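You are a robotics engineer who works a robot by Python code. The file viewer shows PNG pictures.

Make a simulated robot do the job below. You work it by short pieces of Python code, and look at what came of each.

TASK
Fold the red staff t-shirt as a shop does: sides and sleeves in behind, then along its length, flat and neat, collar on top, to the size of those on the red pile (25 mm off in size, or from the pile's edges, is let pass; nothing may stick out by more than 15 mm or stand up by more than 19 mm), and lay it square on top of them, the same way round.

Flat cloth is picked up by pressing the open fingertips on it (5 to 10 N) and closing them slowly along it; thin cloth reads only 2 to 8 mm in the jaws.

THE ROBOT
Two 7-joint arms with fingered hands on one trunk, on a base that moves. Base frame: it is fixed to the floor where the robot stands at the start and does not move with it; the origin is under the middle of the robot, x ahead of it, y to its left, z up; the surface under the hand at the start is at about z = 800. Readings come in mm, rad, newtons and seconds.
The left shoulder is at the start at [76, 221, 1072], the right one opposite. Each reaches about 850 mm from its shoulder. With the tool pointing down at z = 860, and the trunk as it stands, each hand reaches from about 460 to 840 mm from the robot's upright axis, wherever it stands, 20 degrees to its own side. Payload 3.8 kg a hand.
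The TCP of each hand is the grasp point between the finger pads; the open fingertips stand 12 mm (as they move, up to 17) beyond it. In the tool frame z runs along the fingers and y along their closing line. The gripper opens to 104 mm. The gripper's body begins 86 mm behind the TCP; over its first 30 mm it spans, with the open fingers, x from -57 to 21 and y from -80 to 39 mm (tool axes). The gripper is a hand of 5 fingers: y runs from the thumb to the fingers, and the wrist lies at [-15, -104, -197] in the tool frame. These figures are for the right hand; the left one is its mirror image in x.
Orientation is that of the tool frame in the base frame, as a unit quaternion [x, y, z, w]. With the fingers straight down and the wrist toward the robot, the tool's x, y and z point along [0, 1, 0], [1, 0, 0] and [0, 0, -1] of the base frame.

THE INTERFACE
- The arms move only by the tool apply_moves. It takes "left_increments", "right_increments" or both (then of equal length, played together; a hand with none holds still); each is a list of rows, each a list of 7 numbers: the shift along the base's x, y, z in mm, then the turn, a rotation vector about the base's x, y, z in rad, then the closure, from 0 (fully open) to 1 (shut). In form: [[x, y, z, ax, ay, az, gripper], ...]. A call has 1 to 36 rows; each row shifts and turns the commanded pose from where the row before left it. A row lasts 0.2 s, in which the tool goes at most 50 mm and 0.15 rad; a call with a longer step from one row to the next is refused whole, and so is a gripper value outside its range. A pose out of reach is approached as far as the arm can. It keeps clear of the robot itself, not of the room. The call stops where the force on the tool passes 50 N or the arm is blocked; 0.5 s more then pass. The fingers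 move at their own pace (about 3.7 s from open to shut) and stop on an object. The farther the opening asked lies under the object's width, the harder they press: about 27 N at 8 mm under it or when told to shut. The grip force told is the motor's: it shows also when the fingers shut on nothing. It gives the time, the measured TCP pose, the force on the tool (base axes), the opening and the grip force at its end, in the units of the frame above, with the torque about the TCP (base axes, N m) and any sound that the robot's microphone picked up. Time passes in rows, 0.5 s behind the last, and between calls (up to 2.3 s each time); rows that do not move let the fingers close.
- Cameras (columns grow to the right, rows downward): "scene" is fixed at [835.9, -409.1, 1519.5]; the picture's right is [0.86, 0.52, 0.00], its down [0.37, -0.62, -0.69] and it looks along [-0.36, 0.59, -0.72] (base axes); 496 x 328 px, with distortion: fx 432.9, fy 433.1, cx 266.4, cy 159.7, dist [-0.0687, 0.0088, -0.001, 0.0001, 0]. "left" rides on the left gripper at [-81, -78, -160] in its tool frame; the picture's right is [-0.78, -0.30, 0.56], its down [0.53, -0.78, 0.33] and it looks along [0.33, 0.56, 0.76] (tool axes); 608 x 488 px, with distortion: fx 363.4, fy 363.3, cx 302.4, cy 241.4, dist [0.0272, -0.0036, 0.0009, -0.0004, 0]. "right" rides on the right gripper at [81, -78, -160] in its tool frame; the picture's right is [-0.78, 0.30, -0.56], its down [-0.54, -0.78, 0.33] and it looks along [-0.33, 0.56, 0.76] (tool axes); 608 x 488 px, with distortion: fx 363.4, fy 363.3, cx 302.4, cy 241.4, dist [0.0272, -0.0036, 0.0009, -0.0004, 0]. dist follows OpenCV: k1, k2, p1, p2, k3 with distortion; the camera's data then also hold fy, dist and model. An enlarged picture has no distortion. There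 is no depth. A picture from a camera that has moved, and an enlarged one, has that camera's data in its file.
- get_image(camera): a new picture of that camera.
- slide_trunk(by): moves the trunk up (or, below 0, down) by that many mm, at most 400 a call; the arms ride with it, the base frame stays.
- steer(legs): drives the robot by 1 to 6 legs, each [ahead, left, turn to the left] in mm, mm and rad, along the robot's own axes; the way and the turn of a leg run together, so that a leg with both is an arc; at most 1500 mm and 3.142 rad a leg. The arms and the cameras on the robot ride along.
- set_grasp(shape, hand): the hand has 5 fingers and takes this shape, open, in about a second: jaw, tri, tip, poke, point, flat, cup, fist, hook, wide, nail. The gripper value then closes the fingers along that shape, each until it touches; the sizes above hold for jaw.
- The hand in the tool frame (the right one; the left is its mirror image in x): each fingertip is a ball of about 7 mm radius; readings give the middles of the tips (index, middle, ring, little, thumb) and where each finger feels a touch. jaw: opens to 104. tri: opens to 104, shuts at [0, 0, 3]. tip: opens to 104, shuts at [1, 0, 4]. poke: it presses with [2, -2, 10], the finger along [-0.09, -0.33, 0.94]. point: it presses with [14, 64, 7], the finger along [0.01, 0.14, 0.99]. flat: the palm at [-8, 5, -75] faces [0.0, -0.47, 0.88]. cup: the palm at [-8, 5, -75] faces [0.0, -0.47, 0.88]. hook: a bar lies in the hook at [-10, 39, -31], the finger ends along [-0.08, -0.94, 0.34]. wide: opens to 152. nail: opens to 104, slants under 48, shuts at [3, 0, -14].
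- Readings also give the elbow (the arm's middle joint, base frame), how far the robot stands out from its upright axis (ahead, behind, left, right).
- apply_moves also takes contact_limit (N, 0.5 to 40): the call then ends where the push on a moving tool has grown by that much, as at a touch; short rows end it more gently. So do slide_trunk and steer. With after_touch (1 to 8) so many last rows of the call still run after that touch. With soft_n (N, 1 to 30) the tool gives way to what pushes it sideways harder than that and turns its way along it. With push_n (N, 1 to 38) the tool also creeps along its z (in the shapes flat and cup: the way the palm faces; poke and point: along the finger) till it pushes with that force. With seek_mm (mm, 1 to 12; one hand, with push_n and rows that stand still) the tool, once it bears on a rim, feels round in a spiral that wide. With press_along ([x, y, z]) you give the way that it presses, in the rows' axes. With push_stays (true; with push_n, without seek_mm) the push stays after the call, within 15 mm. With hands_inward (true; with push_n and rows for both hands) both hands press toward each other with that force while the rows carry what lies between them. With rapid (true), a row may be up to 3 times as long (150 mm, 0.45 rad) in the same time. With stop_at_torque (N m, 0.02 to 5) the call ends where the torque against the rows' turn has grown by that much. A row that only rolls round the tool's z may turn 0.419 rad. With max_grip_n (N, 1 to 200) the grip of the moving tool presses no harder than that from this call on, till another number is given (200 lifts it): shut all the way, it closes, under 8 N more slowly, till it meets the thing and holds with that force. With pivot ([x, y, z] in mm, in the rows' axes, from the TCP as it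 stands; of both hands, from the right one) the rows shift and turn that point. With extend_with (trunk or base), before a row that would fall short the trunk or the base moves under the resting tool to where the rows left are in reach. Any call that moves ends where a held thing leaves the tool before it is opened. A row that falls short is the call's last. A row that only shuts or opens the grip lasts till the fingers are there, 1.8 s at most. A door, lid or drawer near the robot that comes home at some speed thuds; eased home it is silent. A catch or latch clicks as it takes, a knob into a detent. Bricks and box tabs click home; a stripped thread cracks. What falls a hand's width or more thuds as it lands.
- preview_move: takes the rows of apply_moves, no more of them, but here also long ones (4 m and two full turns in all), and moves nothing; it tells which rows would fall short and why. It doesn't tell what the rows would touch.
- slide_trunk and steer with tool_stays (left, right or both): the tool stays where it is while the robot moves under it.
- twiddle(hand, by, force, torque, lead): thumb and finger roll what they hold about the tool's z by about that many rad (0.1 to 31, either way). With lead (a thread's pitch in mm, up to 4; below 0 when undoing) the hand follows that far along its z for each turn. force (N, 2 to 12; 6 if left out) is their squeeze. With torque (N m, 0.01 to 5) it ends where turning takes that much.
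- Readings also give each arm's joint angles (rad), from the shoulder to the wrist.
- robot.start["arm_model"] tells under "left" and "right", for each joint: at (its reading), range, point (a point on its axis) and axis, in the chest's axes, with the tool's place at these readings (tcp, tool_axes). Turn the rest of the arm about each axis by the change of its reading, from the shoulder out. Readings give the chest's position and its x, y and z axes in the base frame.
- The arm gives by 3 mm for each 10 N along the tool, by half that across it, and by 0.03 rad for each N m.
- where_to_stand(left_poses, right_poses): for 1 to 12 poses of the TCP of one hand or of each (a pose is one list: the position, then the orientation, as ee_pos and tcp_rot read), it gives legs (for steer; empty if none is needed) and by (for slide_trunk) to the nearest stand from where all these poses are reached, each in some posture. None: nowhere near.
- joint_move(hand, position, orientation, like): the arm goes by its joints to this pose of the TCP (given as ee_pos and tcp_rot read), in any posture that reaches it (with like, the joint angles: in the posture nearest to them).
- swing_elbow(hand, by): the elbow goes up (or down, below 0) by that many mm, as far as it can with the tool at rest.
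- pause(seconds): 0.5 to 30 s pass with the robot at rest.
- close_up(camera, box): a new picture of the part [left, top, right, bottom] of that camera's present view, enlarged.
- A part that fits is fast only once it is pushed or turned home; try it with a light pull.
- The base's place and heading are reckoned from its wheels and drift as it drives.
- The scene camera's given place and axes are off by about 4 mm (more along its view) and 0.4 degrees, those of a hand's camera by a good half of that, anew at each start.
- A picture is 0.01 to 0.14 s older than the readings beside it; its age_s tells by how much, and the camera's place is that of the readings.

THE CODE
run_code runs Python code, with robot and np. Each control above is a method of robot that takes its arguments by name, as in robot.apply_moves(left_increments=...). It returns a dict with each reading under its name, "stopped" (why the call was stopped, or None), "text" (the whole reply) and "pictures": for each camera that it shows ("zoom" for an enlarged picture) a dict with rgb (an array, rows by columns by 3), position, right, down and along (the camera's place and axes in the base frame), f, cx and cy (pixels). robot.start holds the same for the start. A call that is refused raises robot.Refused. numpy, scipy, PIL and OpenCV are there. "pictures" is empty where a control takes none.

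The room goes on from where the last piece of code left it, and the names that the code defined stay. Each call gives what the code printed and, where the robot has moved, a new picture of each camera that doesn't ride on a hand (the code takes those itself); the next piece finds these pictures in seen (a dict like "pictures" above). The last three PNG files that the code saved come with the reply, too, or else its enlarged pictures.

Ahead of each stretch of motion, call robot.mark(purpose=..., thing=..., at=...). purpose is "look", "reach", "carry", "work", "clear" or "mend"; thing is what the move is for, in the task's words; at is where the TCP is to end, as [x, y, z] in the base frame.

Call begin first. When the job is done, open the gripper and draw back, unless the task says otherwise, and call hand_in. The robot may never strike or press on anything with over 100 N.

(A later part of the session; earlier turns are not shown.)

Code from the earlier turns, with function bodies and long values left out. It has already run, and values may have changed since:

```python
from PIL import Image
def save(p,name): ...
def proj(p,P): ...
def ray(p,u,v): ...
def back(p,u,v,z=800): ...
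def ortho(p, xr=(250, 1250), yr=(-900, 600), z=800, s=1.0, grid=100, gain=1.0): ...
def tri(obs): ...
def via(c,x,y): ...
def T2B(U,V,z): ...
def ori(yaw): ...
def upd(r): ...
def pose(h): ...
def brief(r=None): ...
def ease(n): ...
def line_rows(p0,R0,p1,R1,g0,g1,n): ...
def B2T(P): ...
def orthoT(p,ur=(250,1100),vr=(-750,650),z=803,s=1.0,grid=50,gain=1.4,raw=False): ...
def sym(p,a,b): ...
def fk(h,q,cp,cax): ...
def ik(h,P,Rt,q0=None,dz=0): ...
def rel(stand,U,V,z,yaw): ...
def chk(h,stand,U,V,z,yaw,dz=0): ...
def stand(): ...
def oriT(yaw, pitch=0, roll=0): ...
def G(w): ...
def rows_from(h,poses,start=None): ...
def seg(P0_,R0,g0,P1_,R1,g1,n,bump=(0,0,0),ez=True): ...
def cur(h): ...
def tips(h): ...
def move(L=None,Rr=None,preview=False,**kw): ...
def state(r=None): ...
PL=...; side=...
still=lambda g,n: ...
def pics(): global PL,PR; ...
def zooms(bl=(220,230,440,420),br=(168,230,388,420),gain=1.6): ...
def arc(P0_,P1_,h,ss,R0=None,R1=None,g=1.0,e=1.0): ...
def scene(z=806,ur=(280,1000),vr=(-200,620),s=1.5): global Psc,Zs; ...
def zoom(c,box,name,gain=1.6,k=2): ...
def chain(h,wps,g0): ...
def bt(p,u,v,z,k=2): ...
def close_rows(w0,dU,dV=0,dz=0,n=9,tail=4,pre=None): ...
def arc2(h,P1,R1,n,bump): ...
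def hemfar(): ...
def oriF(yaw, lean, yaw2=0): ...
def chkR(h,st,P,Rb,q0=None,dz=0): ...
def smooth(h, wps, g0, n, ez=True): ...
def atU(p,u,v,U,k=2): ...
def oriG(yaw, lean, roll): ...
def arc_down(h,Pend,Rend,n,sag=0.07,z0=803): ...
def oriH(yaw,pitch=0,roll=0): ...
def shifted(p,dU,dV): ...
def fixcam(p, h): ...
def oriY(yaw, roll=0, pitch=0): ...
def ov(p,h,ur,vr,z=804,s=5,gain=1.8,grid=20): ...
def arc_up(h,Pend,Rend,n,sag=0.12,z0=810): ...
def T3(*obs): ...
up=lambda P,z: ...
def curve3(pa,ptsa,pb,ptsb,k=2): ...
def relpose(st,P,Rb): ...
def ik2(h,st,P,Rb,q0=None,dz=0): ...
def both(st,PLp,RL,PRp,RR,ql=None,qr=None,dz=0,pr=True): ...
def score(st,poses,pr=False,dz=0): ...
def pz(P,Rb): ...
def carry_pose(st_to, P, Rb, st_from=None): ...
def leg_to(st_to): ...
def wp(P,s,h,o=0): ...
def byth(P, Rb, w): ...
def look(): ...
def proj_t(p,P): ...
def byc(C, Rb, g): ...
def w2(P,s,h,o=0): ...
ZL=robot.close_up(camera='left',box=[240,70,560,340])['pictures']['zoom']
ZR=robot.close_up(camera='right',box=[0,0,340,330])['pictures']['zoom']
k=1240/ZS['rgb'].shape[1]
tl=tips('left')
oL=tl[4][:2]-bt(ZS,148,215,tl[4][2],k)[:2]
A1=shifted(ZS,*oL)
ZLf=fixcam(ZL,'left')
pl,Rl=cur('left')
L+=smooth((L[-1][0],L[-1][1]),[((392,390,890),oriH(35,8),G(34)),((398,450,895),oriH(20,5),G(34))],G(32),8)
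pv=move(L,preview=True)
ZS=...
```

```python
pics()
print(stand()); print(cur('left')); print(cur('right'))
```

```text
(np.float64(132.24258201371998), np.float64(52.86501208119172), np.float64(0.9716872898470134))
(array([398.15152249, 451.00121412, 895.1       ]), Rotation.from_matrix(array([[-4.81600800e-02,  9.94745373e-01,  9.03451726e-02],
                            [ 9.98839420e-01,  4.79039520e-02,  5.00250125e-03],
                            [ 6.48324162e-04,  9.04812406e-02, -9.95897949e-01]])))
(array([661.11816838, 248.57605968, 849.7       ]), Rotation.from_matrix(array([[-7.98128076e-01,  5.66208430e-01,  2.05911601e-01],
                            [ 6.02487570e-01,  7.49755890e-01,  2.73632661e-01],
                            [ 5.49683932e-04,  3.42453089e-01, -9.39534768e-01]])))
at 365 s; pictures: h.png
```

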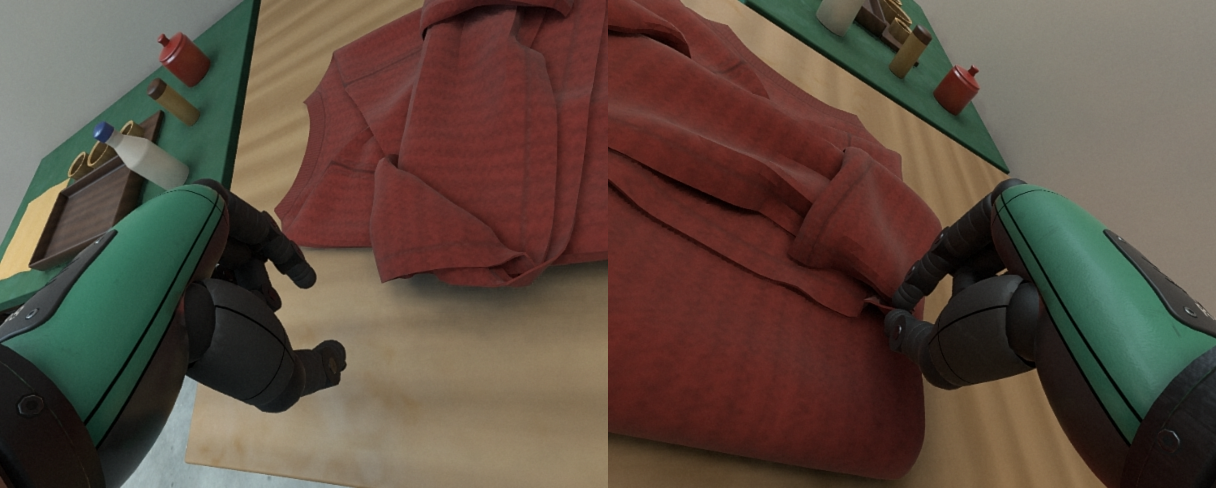

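```python
ZL=robot.close_up(camera='left',box=[260,0,608,320])['pictures']['zoom']
Image.fromarray(np.clip(ZL['rgb']*1.6,0,255).astype(np.uint8)).resize((1218,1120),Image.LANCZOS).save('zl.png')
Psc=robot.get_image(camera='scene')['pictures']['scene']
c=proj_t(Psc,[540,380,815]); print(c)
ZS=robot.close_up(camera='scene',box=[int(c[0]-75),int(c[1]-55),int(c[0]+75),int(c[1]+55)])['pictures']['zoom']
print(ZL['rgb'].shape,ZS['rgb'].shape)
Image.fromarray(np.clip(ZS['rgb']*1.5,0,255).astype(np.uint8)).resize((1200,int(1200*ZS['rgb'].shape[0]/ZS['rgb'].shape[1])),Image.LANCZOS).save('zs.png')
ov(PL,'left',(360,780),(160,620),z=822,s=2.5).save('o.png')
```

```text
[329. 175.]
(486, 608, 3) (324, 496, 3)
at 365 s; pictures: zl.png, zs.png, o.png
```

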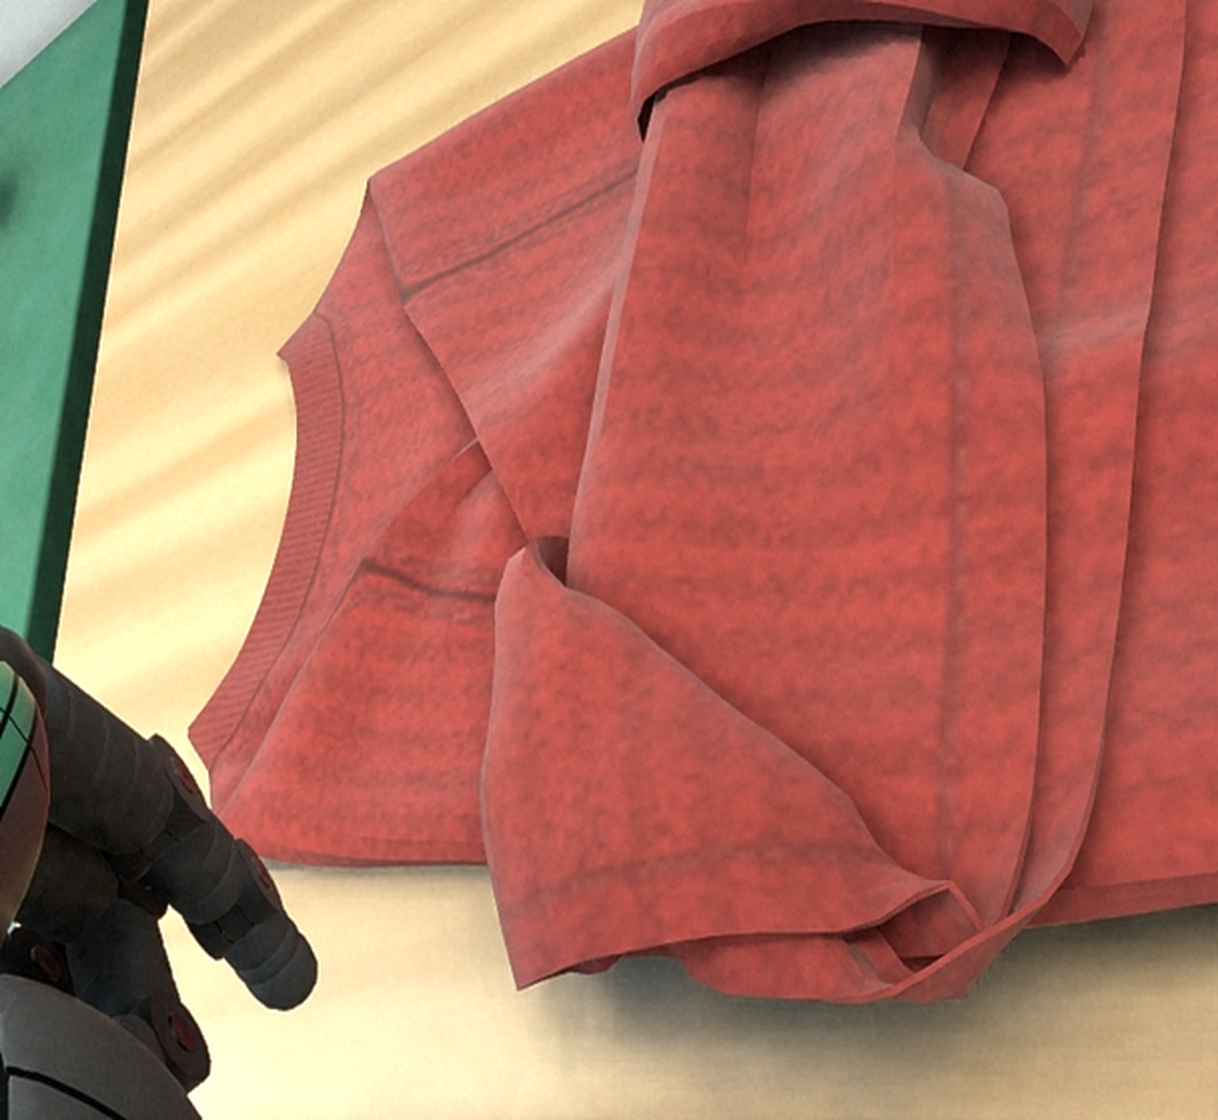

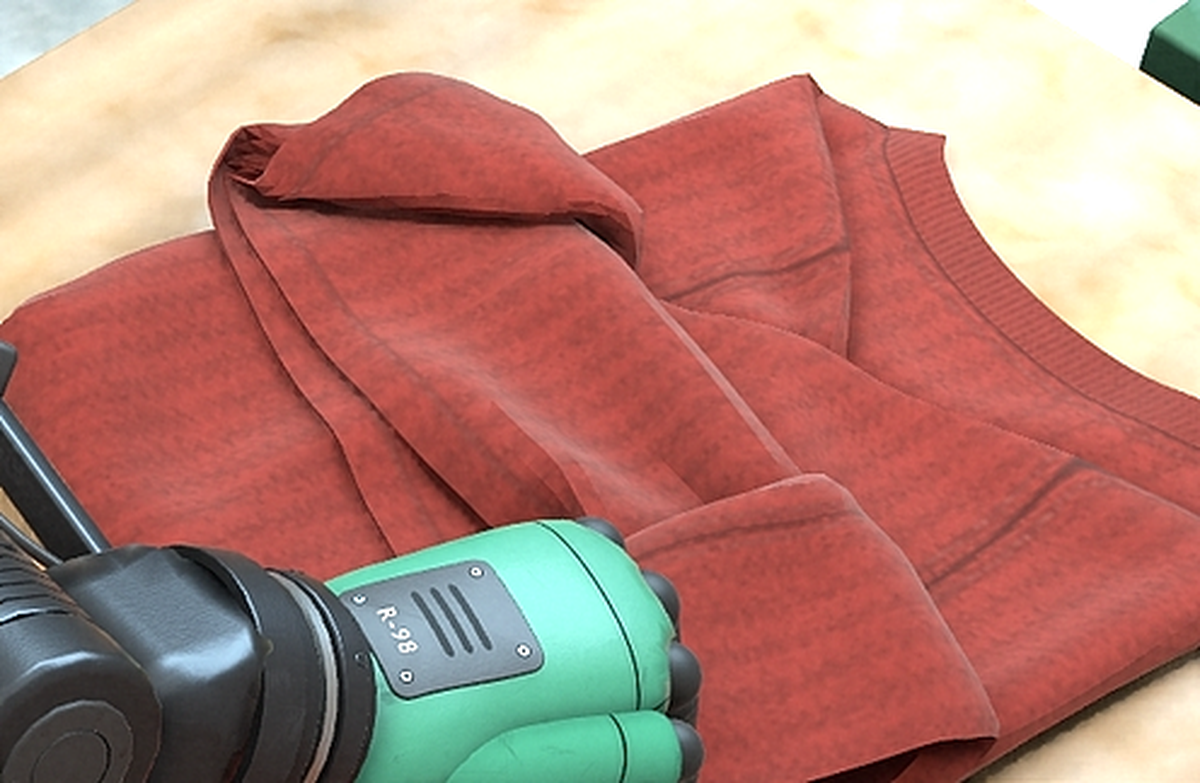

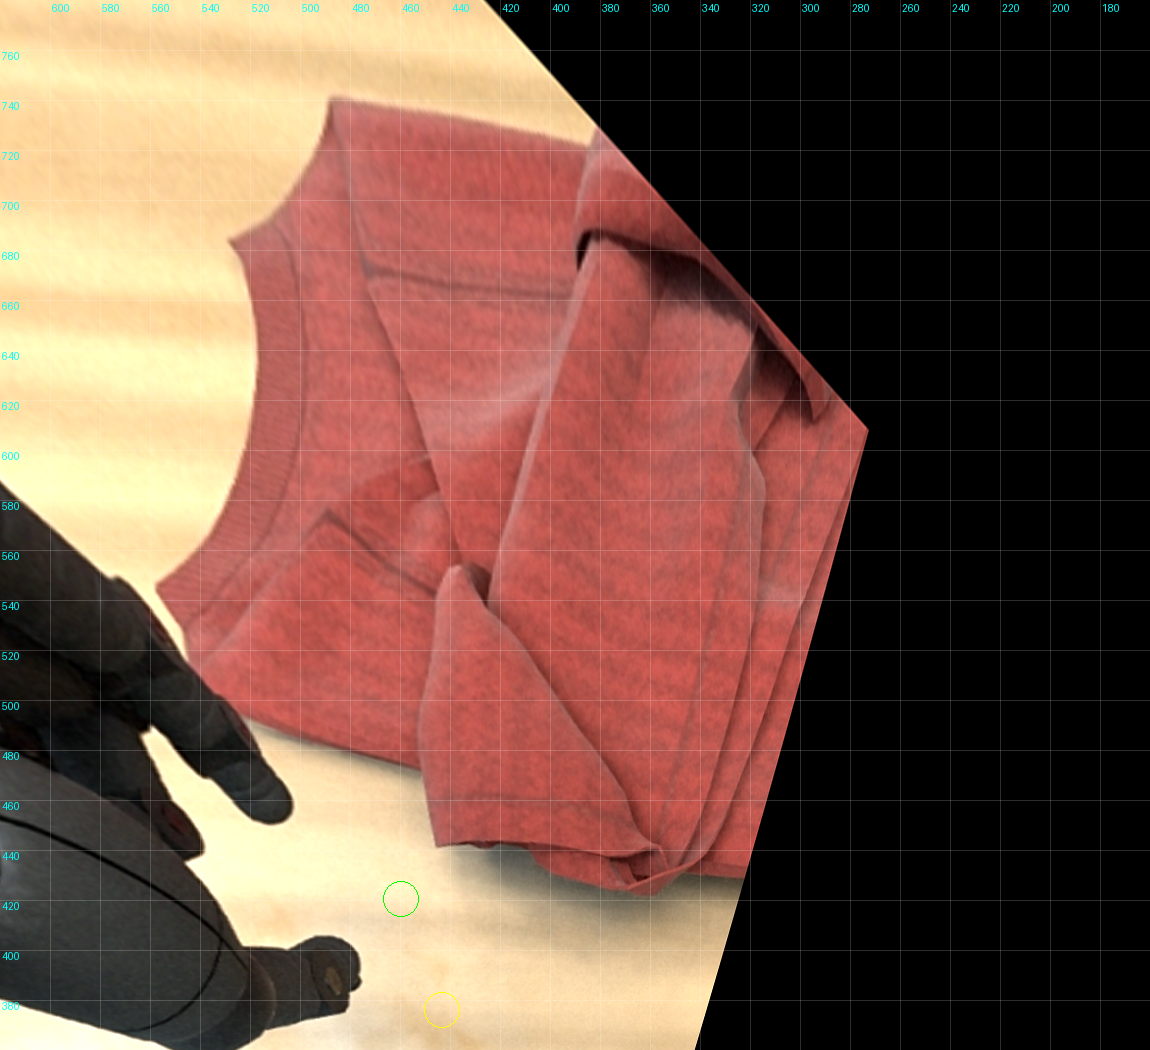

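```python
A=ov(PL,'left',(440,760),(400,600),z=808,s=3.2)
B=orthoT(shifted(ZS,15,2),ur=(440,760),vr=(400,600),z=808,s=3.2,grid=20,gain=1.5)
side(np.array(A),np.array(B)).save('o.png')
print(B2T(PL['position']), tips('left'))
```

```text
[ 339.40599286  343.51538832 1047.1       ] [[420.49300684 459.52496991 892.75401101]
 [387.98289168 456.82314241 941.61445043]
 [377.79928181 469.48348807 950.1893987 ]
 [372.34062832 479.93907498 955.88271096]
 [375.9245302  443.05751706 889.64211666]]
at 365 s; pictures: o.png
```

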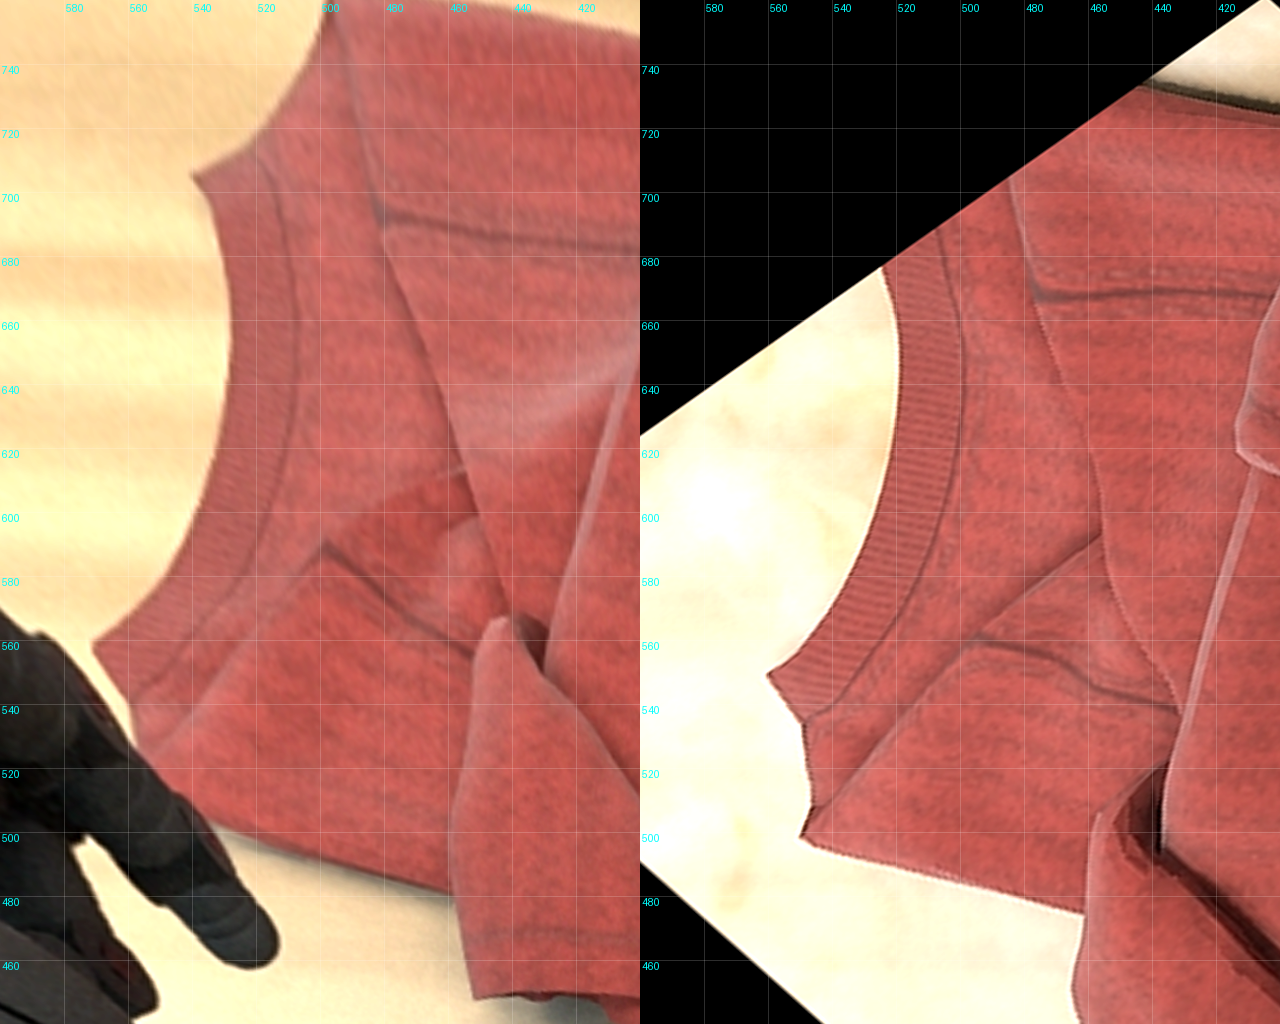

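```python
robot.mark(purpose='mend',thing='near shoulder of the red staff t-shirt',at=[float(v) for v in T2B(583,489,815)])
Rs_=oriH(7,-1.5)
L=smooth('left',[(np.array([495,480,888.]),oriH(13,2),G(40)),(np.array([581,489,850.]),Rs_,G(42))],G(34),9)
print(move(L,preview=True)); r=move(L)
pics(); print(tips('left')[[0,4]])
A=ov(PL,'left',(440,700),(400,600),z=808,s=3.5)
A.save('o.png')
```

```text
every row is in reach
t 367.8 stopped: None
  left [580.5 489.3 849.6] ypr [ 6.8  1.5 -0.1] F [0.4, 0.1, 0.3] w 42.3 gf 0.0
  right [660.9 248.6 849.8] ypr [ 70.3 -20.    0. ] F [-0.5, 1.1, 0.1] w 9.9 gf 8.2
[[607.93313254 493.38776606 844.75321269]
 [552.08314513 485.87523793 847.46998049]]
at 368 s; pictures: scene, h.png, o.png
```

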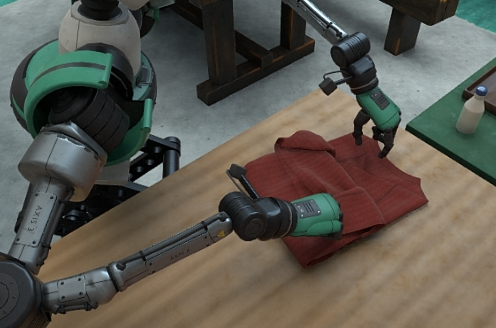

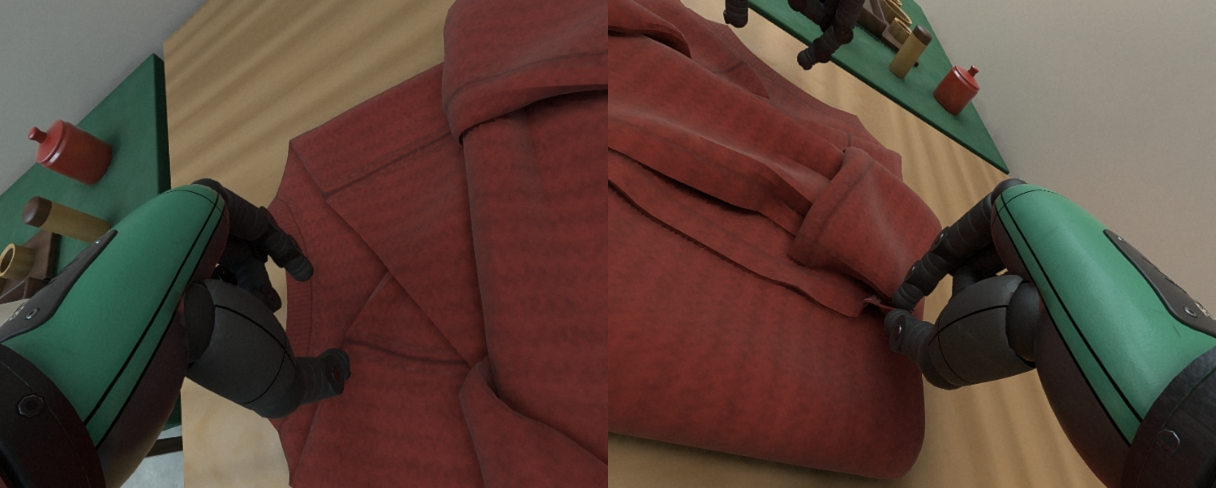

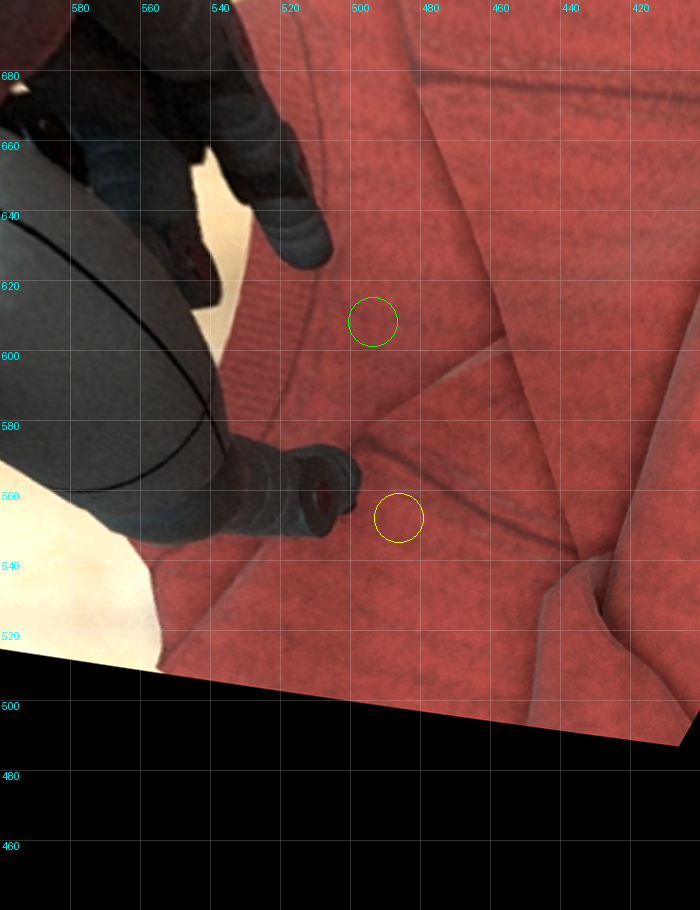

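```python
PLh=PL
L=chain('left',[(np.array([581,489,826.]),Rs_,G(42),2),(np.array([581,489,809.]),Rs_,G(42),5)],G(42))
r=move(L,contact_limit=2.5)
print(r['text'])
pics(); print(tips('left')[[0,4]])
```

```text
t 370.5 stopped: stopped in row 7 (left hand): the force on the tool changed by as much as was asked; the commanded pose now lies on the row's line, as far along as the tool got
  left [581.7 488.2 812.7] ypr [ 6.8  1.7 -0.1] F [0.2, -0.4, 1.7] w 42.8 gf 0.1
  right [660.9 248.5 849.8] ypr [ 70.3 -20.    0. ] F [-0.3, 1.2, -0.2] w 9.9 gf 7.9
time: 370.5
left_ee_pos: [701.1, 291.9, 812.7]
left_tcp_rot: [0.769, 0.639, -0.01, -0.011]
left_force: [0.2, -0.4, 1.7]
left_wrist_torque: [0.05, 0.07, 0.02]
left_grip_width: 42.8
left_finger_force: 0.1
left_shape: tip
left_fingertips: [[0.8, 27.8, 4.1], [9.0, -3.3, -47.0], [24.4, -7.7, -56.0], [36.1, -8.7, -61.8], [0.0, -28.6, 2.9]]
left_joint angles: [1.955, 0.047, -1.991, 1.145, 1.742, -0.66, 0.251]
left_elbow: [300.0, 406.2, 1103.0]
right_ee_pos: [705.0, 39.5, 849.8]
right_tcp_rot: [0.313, 0.934, 0.165, 0.055]
right_force: [-0.3, 1.2, -0.2]
right_wrist_torque: [-0.1, -0.05, -0.08]
right_grip_width: 9.9
right_finger_force: 7.9
right_shape: tip
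right_fingertips: [[2.0, 7.4, 2.4], [-9.1, -2.1, -59.8], [-25.1, -4.1, -65.1], [-37.3, -6.1, -69.4], [1.4, -8.2, 1.9]]
right_joint angles: [2.231, 2.009, -2.175, 2.377, 1.033, -0.581, 0.316]
right_elbow: [441.9, -380.1, 1013.0]
left joints allow a turn about the tool's z of: [0.698, -1.396]
trunk travel left (down, up): [-157.0, 299.0]
robot x, y, heading: [142.0, 10.9, 0.668]
stands out: [670.0, 390.0, 350.0, 570.0]
chest position: [170.9, 37.5, 1079.8]
chest axes: [[0.7623, 0.6044, -0.2316], [-0.6213, 0.7836, 0.0001], [0.1815, 0.1438, 0.9728]]
stopped in row 7 (left hand): the force on the tool changed by as much as was asked; the commanded pose now lies on the row's line, as far along as the tool got
[[609.10166327 492.28821448 807.77507018]
 [553.25942302 484.77723578 810.65072712]]
at 370 s; pictures: scene, h.png
```

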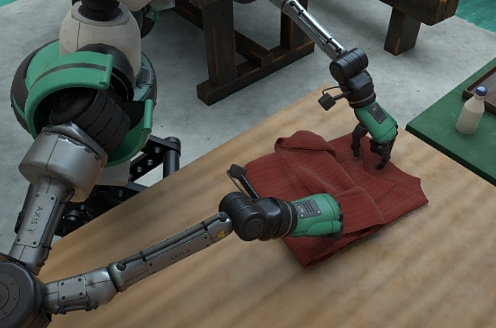

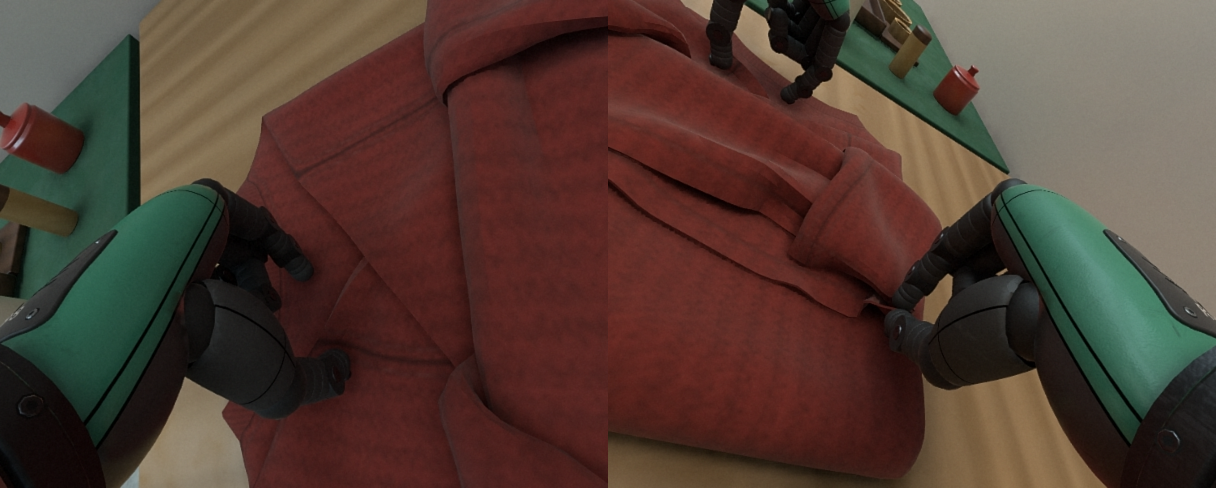

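```python
I0,T0=tips('left')[[0,4]][:,:2]; P0c,R0c=cur('left'); off=P0c[:2]-(I0+T0)/2
T1=np.array([510,506.]); L=[]; n=10
for i in range(1,n+1):
    T=T0+(T1-T0)*i/n; D=I0-T; yaw=np.degrees(np.arctan2(D[1],D[0]))-0.8; w=np.linalg.norm(D)-13.6
    L.append((np.r_[(I0+T)/2+off,P0c[2]],oriH(yaw,-1.6+0.5*i/n),G(w)))
L+= [L[-1]]
print(move(L,preview=True))
r=move(L,push_n=3.5)
pics(); print(tips('left')[[0,4]])
Psc=robot.get_image(camera='scene')['pictures']['scene']
c=proj_t(Psc,[560,450,815])
ZS=robot.close_up(camera='scene',box=[int(c[0]-75),int(c[1]-55),int(c[0]+75),int(c[1]+55)])['pictures']['zoom']
Image.fromarray(np.clip(ZS['rgb']*1.5,0,255).astype(np.uint8)).resize((1200,int(1200*ZS['rgb'].shape[0]/ZS['rgb'].shape[1])),Image.LANCZOS).save('zs.png')
orthoT(shifted(ZS,15,2),ur=(380,760),vr=(280,600),z=808,s=3,grid=20,gain=1.5).save('o.png')
```

```text
every row is in reach
t 373.2 stopped: None
  left [559.7 499.6 811.3] ypr [-8.4  0.8  0.2] F [-0.3, -0.3, 6.1] w 88.6 gf 7.9
  right [660.7 248.2 850.1] ypr [ 70.3 -20.    0. ] F [-0.3, 1.0, 0.1] w 9.9 gf 7.6
[[603.08869622 493.5333256  804.88766548]
 [513.47076727 506.60479799 807.95416545]]
at 373 s; pictures: scene, h.png, zs.png, o.png
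```

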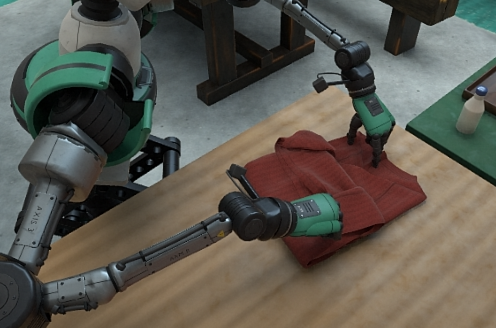

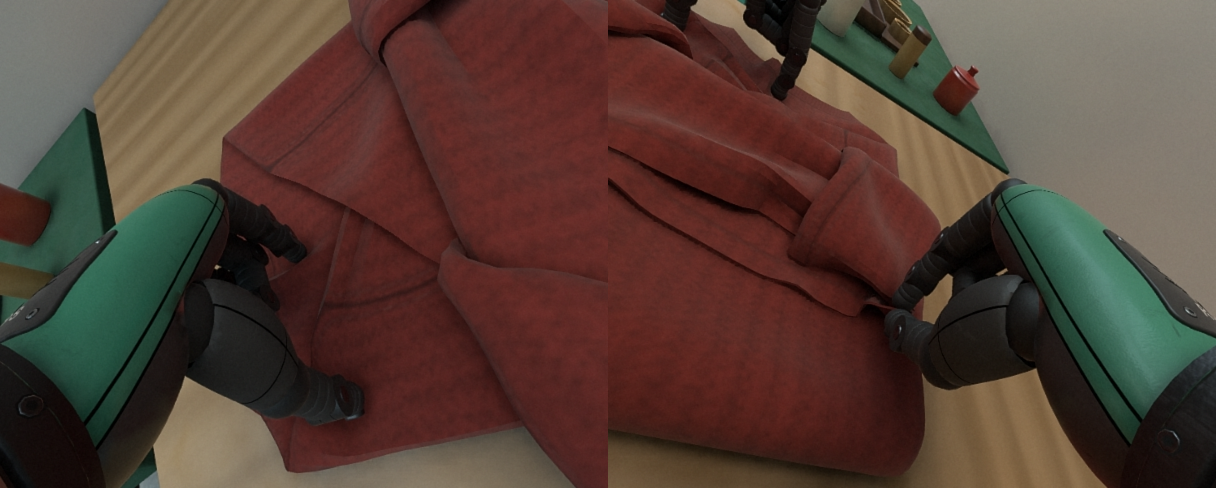

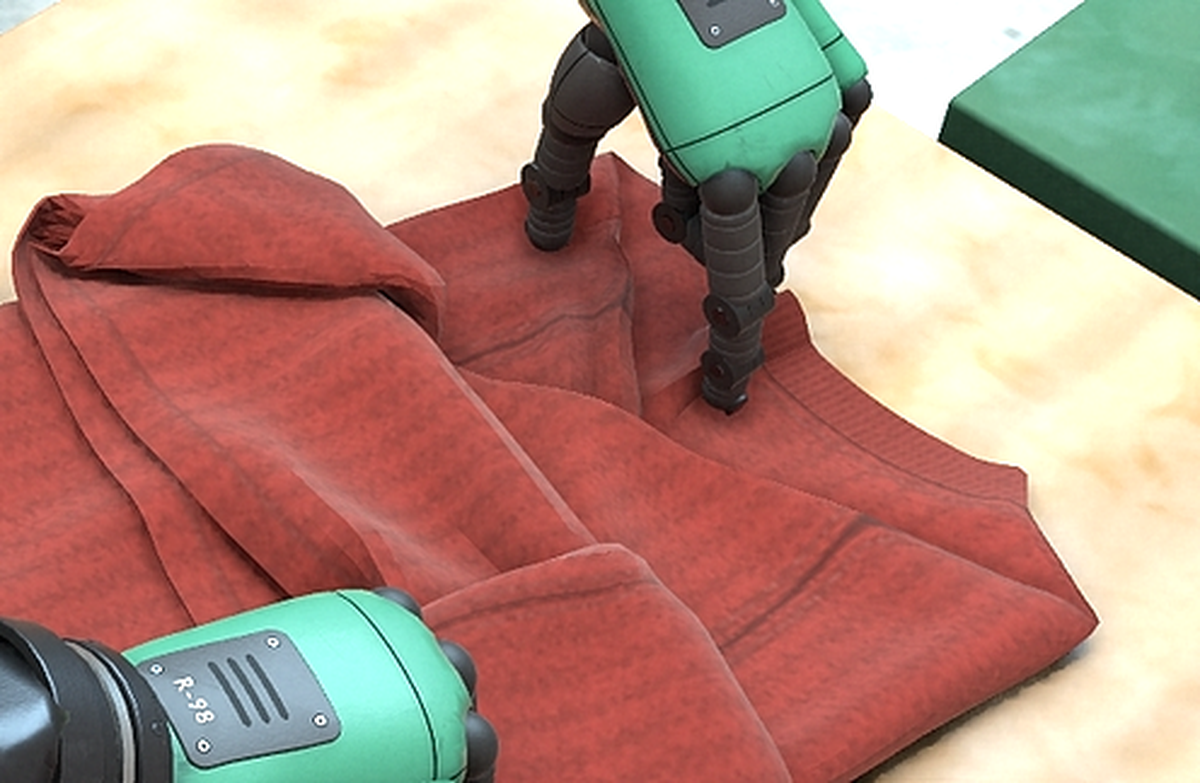

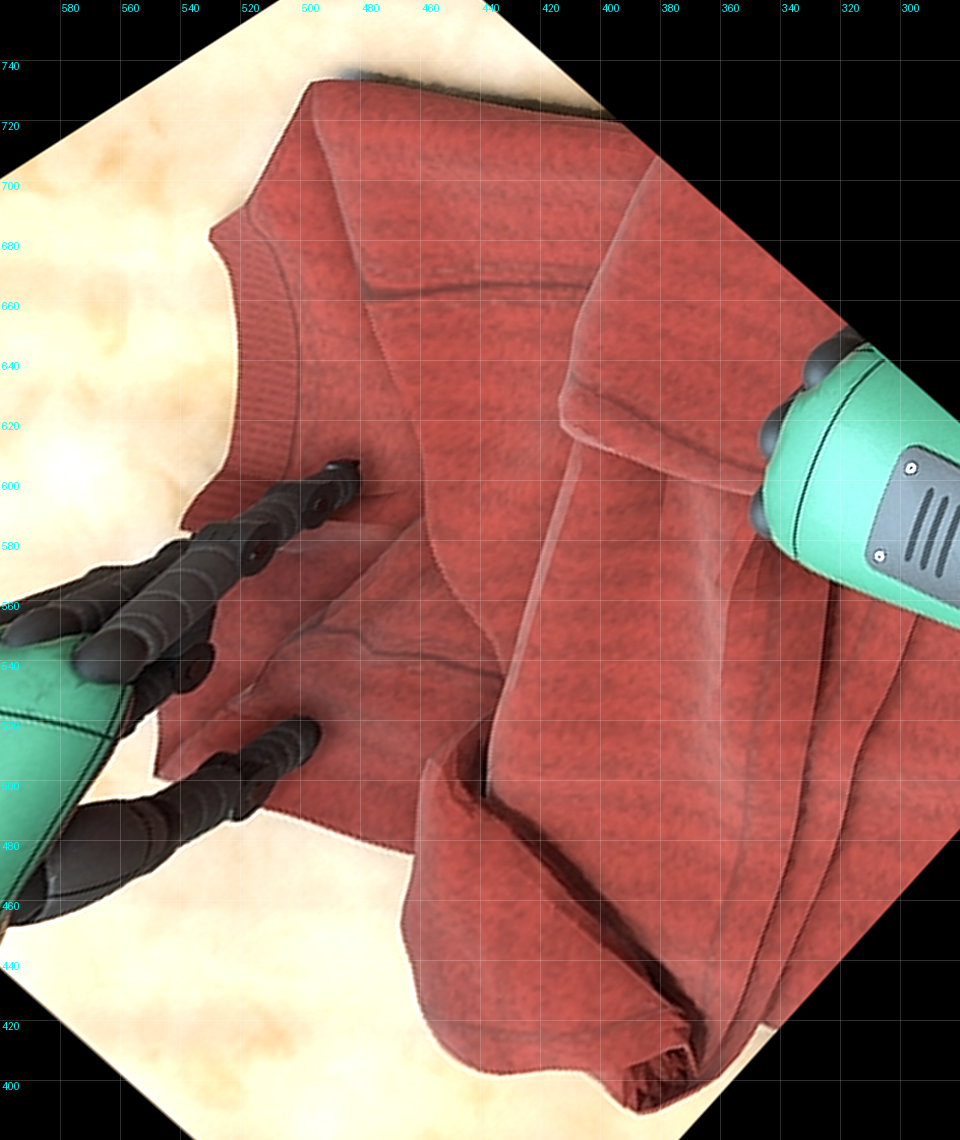

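```python
a=robot.close_up(camera='left',box=[200,180,500,488])['pictures']['zoom']
b=robot.close_up(camera='right',box=[40,0,260,170])['pictures']['zoom']
side(*[np.array(Image.fromarray(np.clip(x['rgb']*2.2,0,255).astype(np.uint8)).resize((912,730),Image.LANCZOS)) for x in(a,b)]).save('z.png')
ov(PL,'left',(440,760),(400,600),z=808,s=3.2).save('o.png')
print(r['text'])
```

```text
time: 373.2
left_ee_pos: [683.5, 309.4, 811.3]
left_tcp_rot: [0.847, 0.531, -0.002, -0.007]
left_force: [-0.3, -0.3, 6.1]
left_wrist_torque: [0.07, 0.06, 0.02]
left_grip_width: 88.6
left_finger_force: 7.9
left_shape: tip
left_fingertips: [[0.3, 43.9, 5.8], [9.3, -4.2, -48.5], [25.2, -7.0, -58.4], [35.6, -8.2, -63.3], [0.1, -46.7, 4.0]]
left_joint angles: [1.848, 0.159, -1.838, 1.141, 1.859, -0.733, -0.234]
left_elbow: [282.1, 431.2, 1075.8]
right_ee_pos: [704.7, 39.3, 850.1]
right_tcp_rot: [0.313, 0.934, 0.165, 0.055]
right_force: [-0.3, 1.0, 0.1]
right_wrist_torque: [-0.11, -0.03, -0.07]
right_grip_width: 9.9
right_finger_force: 7.6
right_shape: tip
right_fingertips: [[2.0, 7.4, 2.4], [-9.1, -2.1, -59.8], [-25.1, -4.1, -65.1], [-37.3, -6.1, -69.4], [1.4, -8.2, 1.9]]
right_joint angles: [2.231, 2.009, -2.175, 2.377, 1.031, -0.581, 0.316]
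right_elbow: [442.0, -380.1, 1013.9]
left joints allow a turn about the tool's z of: [0.698, -1.92]
trunk travel left (down, up): [-157.0, 299.0]
robot x, y, heading: [142.0, 10.9, 0.668]
stands out: [670.0, 390.0, 350.0, 570.0]
chest position: [170.4, 37.2, 1079.9]
chest axes: [[0.7624, 0.6045, -0.231], [-0.6213, 0.7836, 0.0], [0.181, 0.1435, 0.973]]
at 373 s; pictures: z.png, o.png
```

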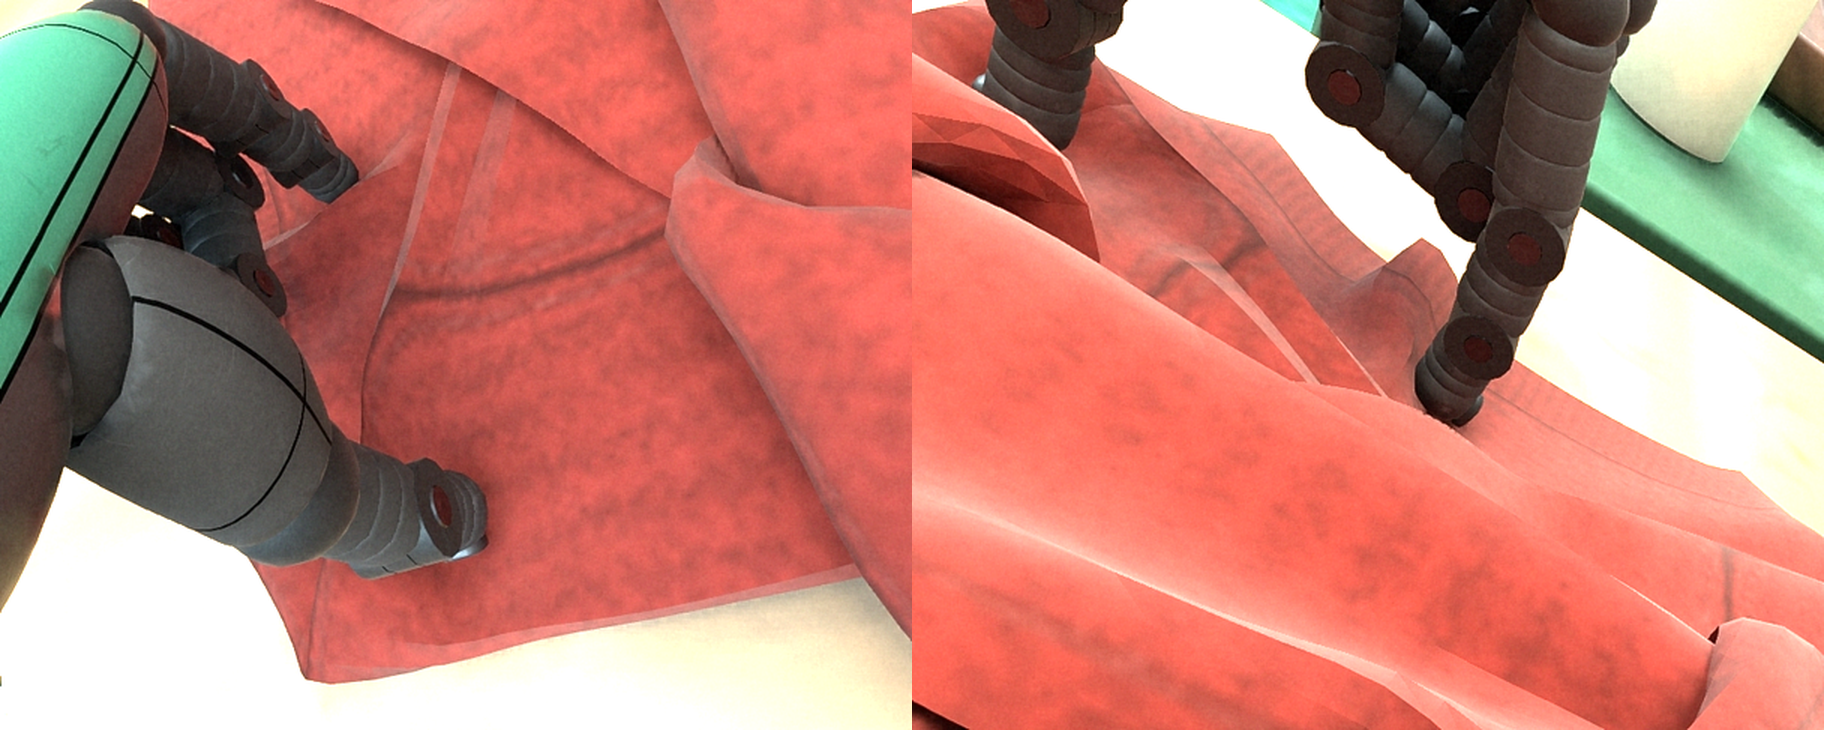

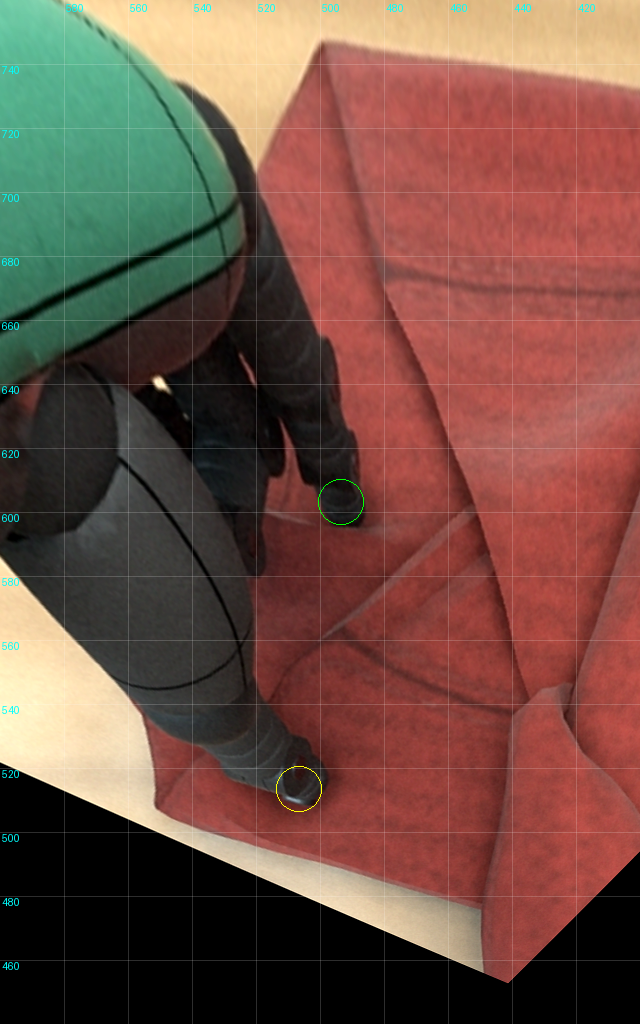

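```python
robot.mark(purpose='mend',thing='open hem end of the near side flap of the red staff t-shirt',at=[float(v) for v in T2B(440,438,825)])
Rf=oriH(-8,22)
L=smooth('left',[(np.array([556,499,845.]),oriH(-8,1),G(84)),(np.array([490,478,885.]),oriH(-8,10),G(55)),(np.array([412,445,862.]),Rf,G(32))],G(86),13)
print(move(L,preview=True)); r=move(L)
pics(); print(tips('left')[[0,4]])
ZS=robot.close_up(camera='scene',box=[int(c[0]-75),int(c[1]-55),int(c[0]+75),int(c[1]+55)])['pictures']['zoom']
Image.fromarray(np.clip(ZS['rgb']*1.5,0,255).astype(np.uint8)).resize((1200,int(1200*ZS['rgb'].shape[0]/ZS['rgb'].shape[1])),Image.LANCZOS).save('zs.png')
Image.fromarray(np.clip(PL['rgb']*1.7,0,255).astype(np.uint8)).resize((1216,976),Image.LANCZOS).save('l.png')
orthoT(shifted(ZS,15,2),ur=(380,760),vr=(280,600),z=808,s=3,grid=20,gain=1.5).save('o.png')
```

```text
every row is in reach
t 376.6 stopped: None
  left [412.6 445.3 860.2] ypr [ -7.9 -22.    0. ] F [0.0, -0.4, -0.1] w 33.5 gf 0.0
  right [661.  248.6 849.9] ypr [ 70.3 -20.    0. ] F [-0.3, 1.3, 0.5] w 9.9 gf 8.0
[[431.49910835 440.72839677 864.97797378]
 [391.57565807 447.68826645 847.76523628]]
at 377 s; pictures: scene, zs.png, l.png, o.png
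```

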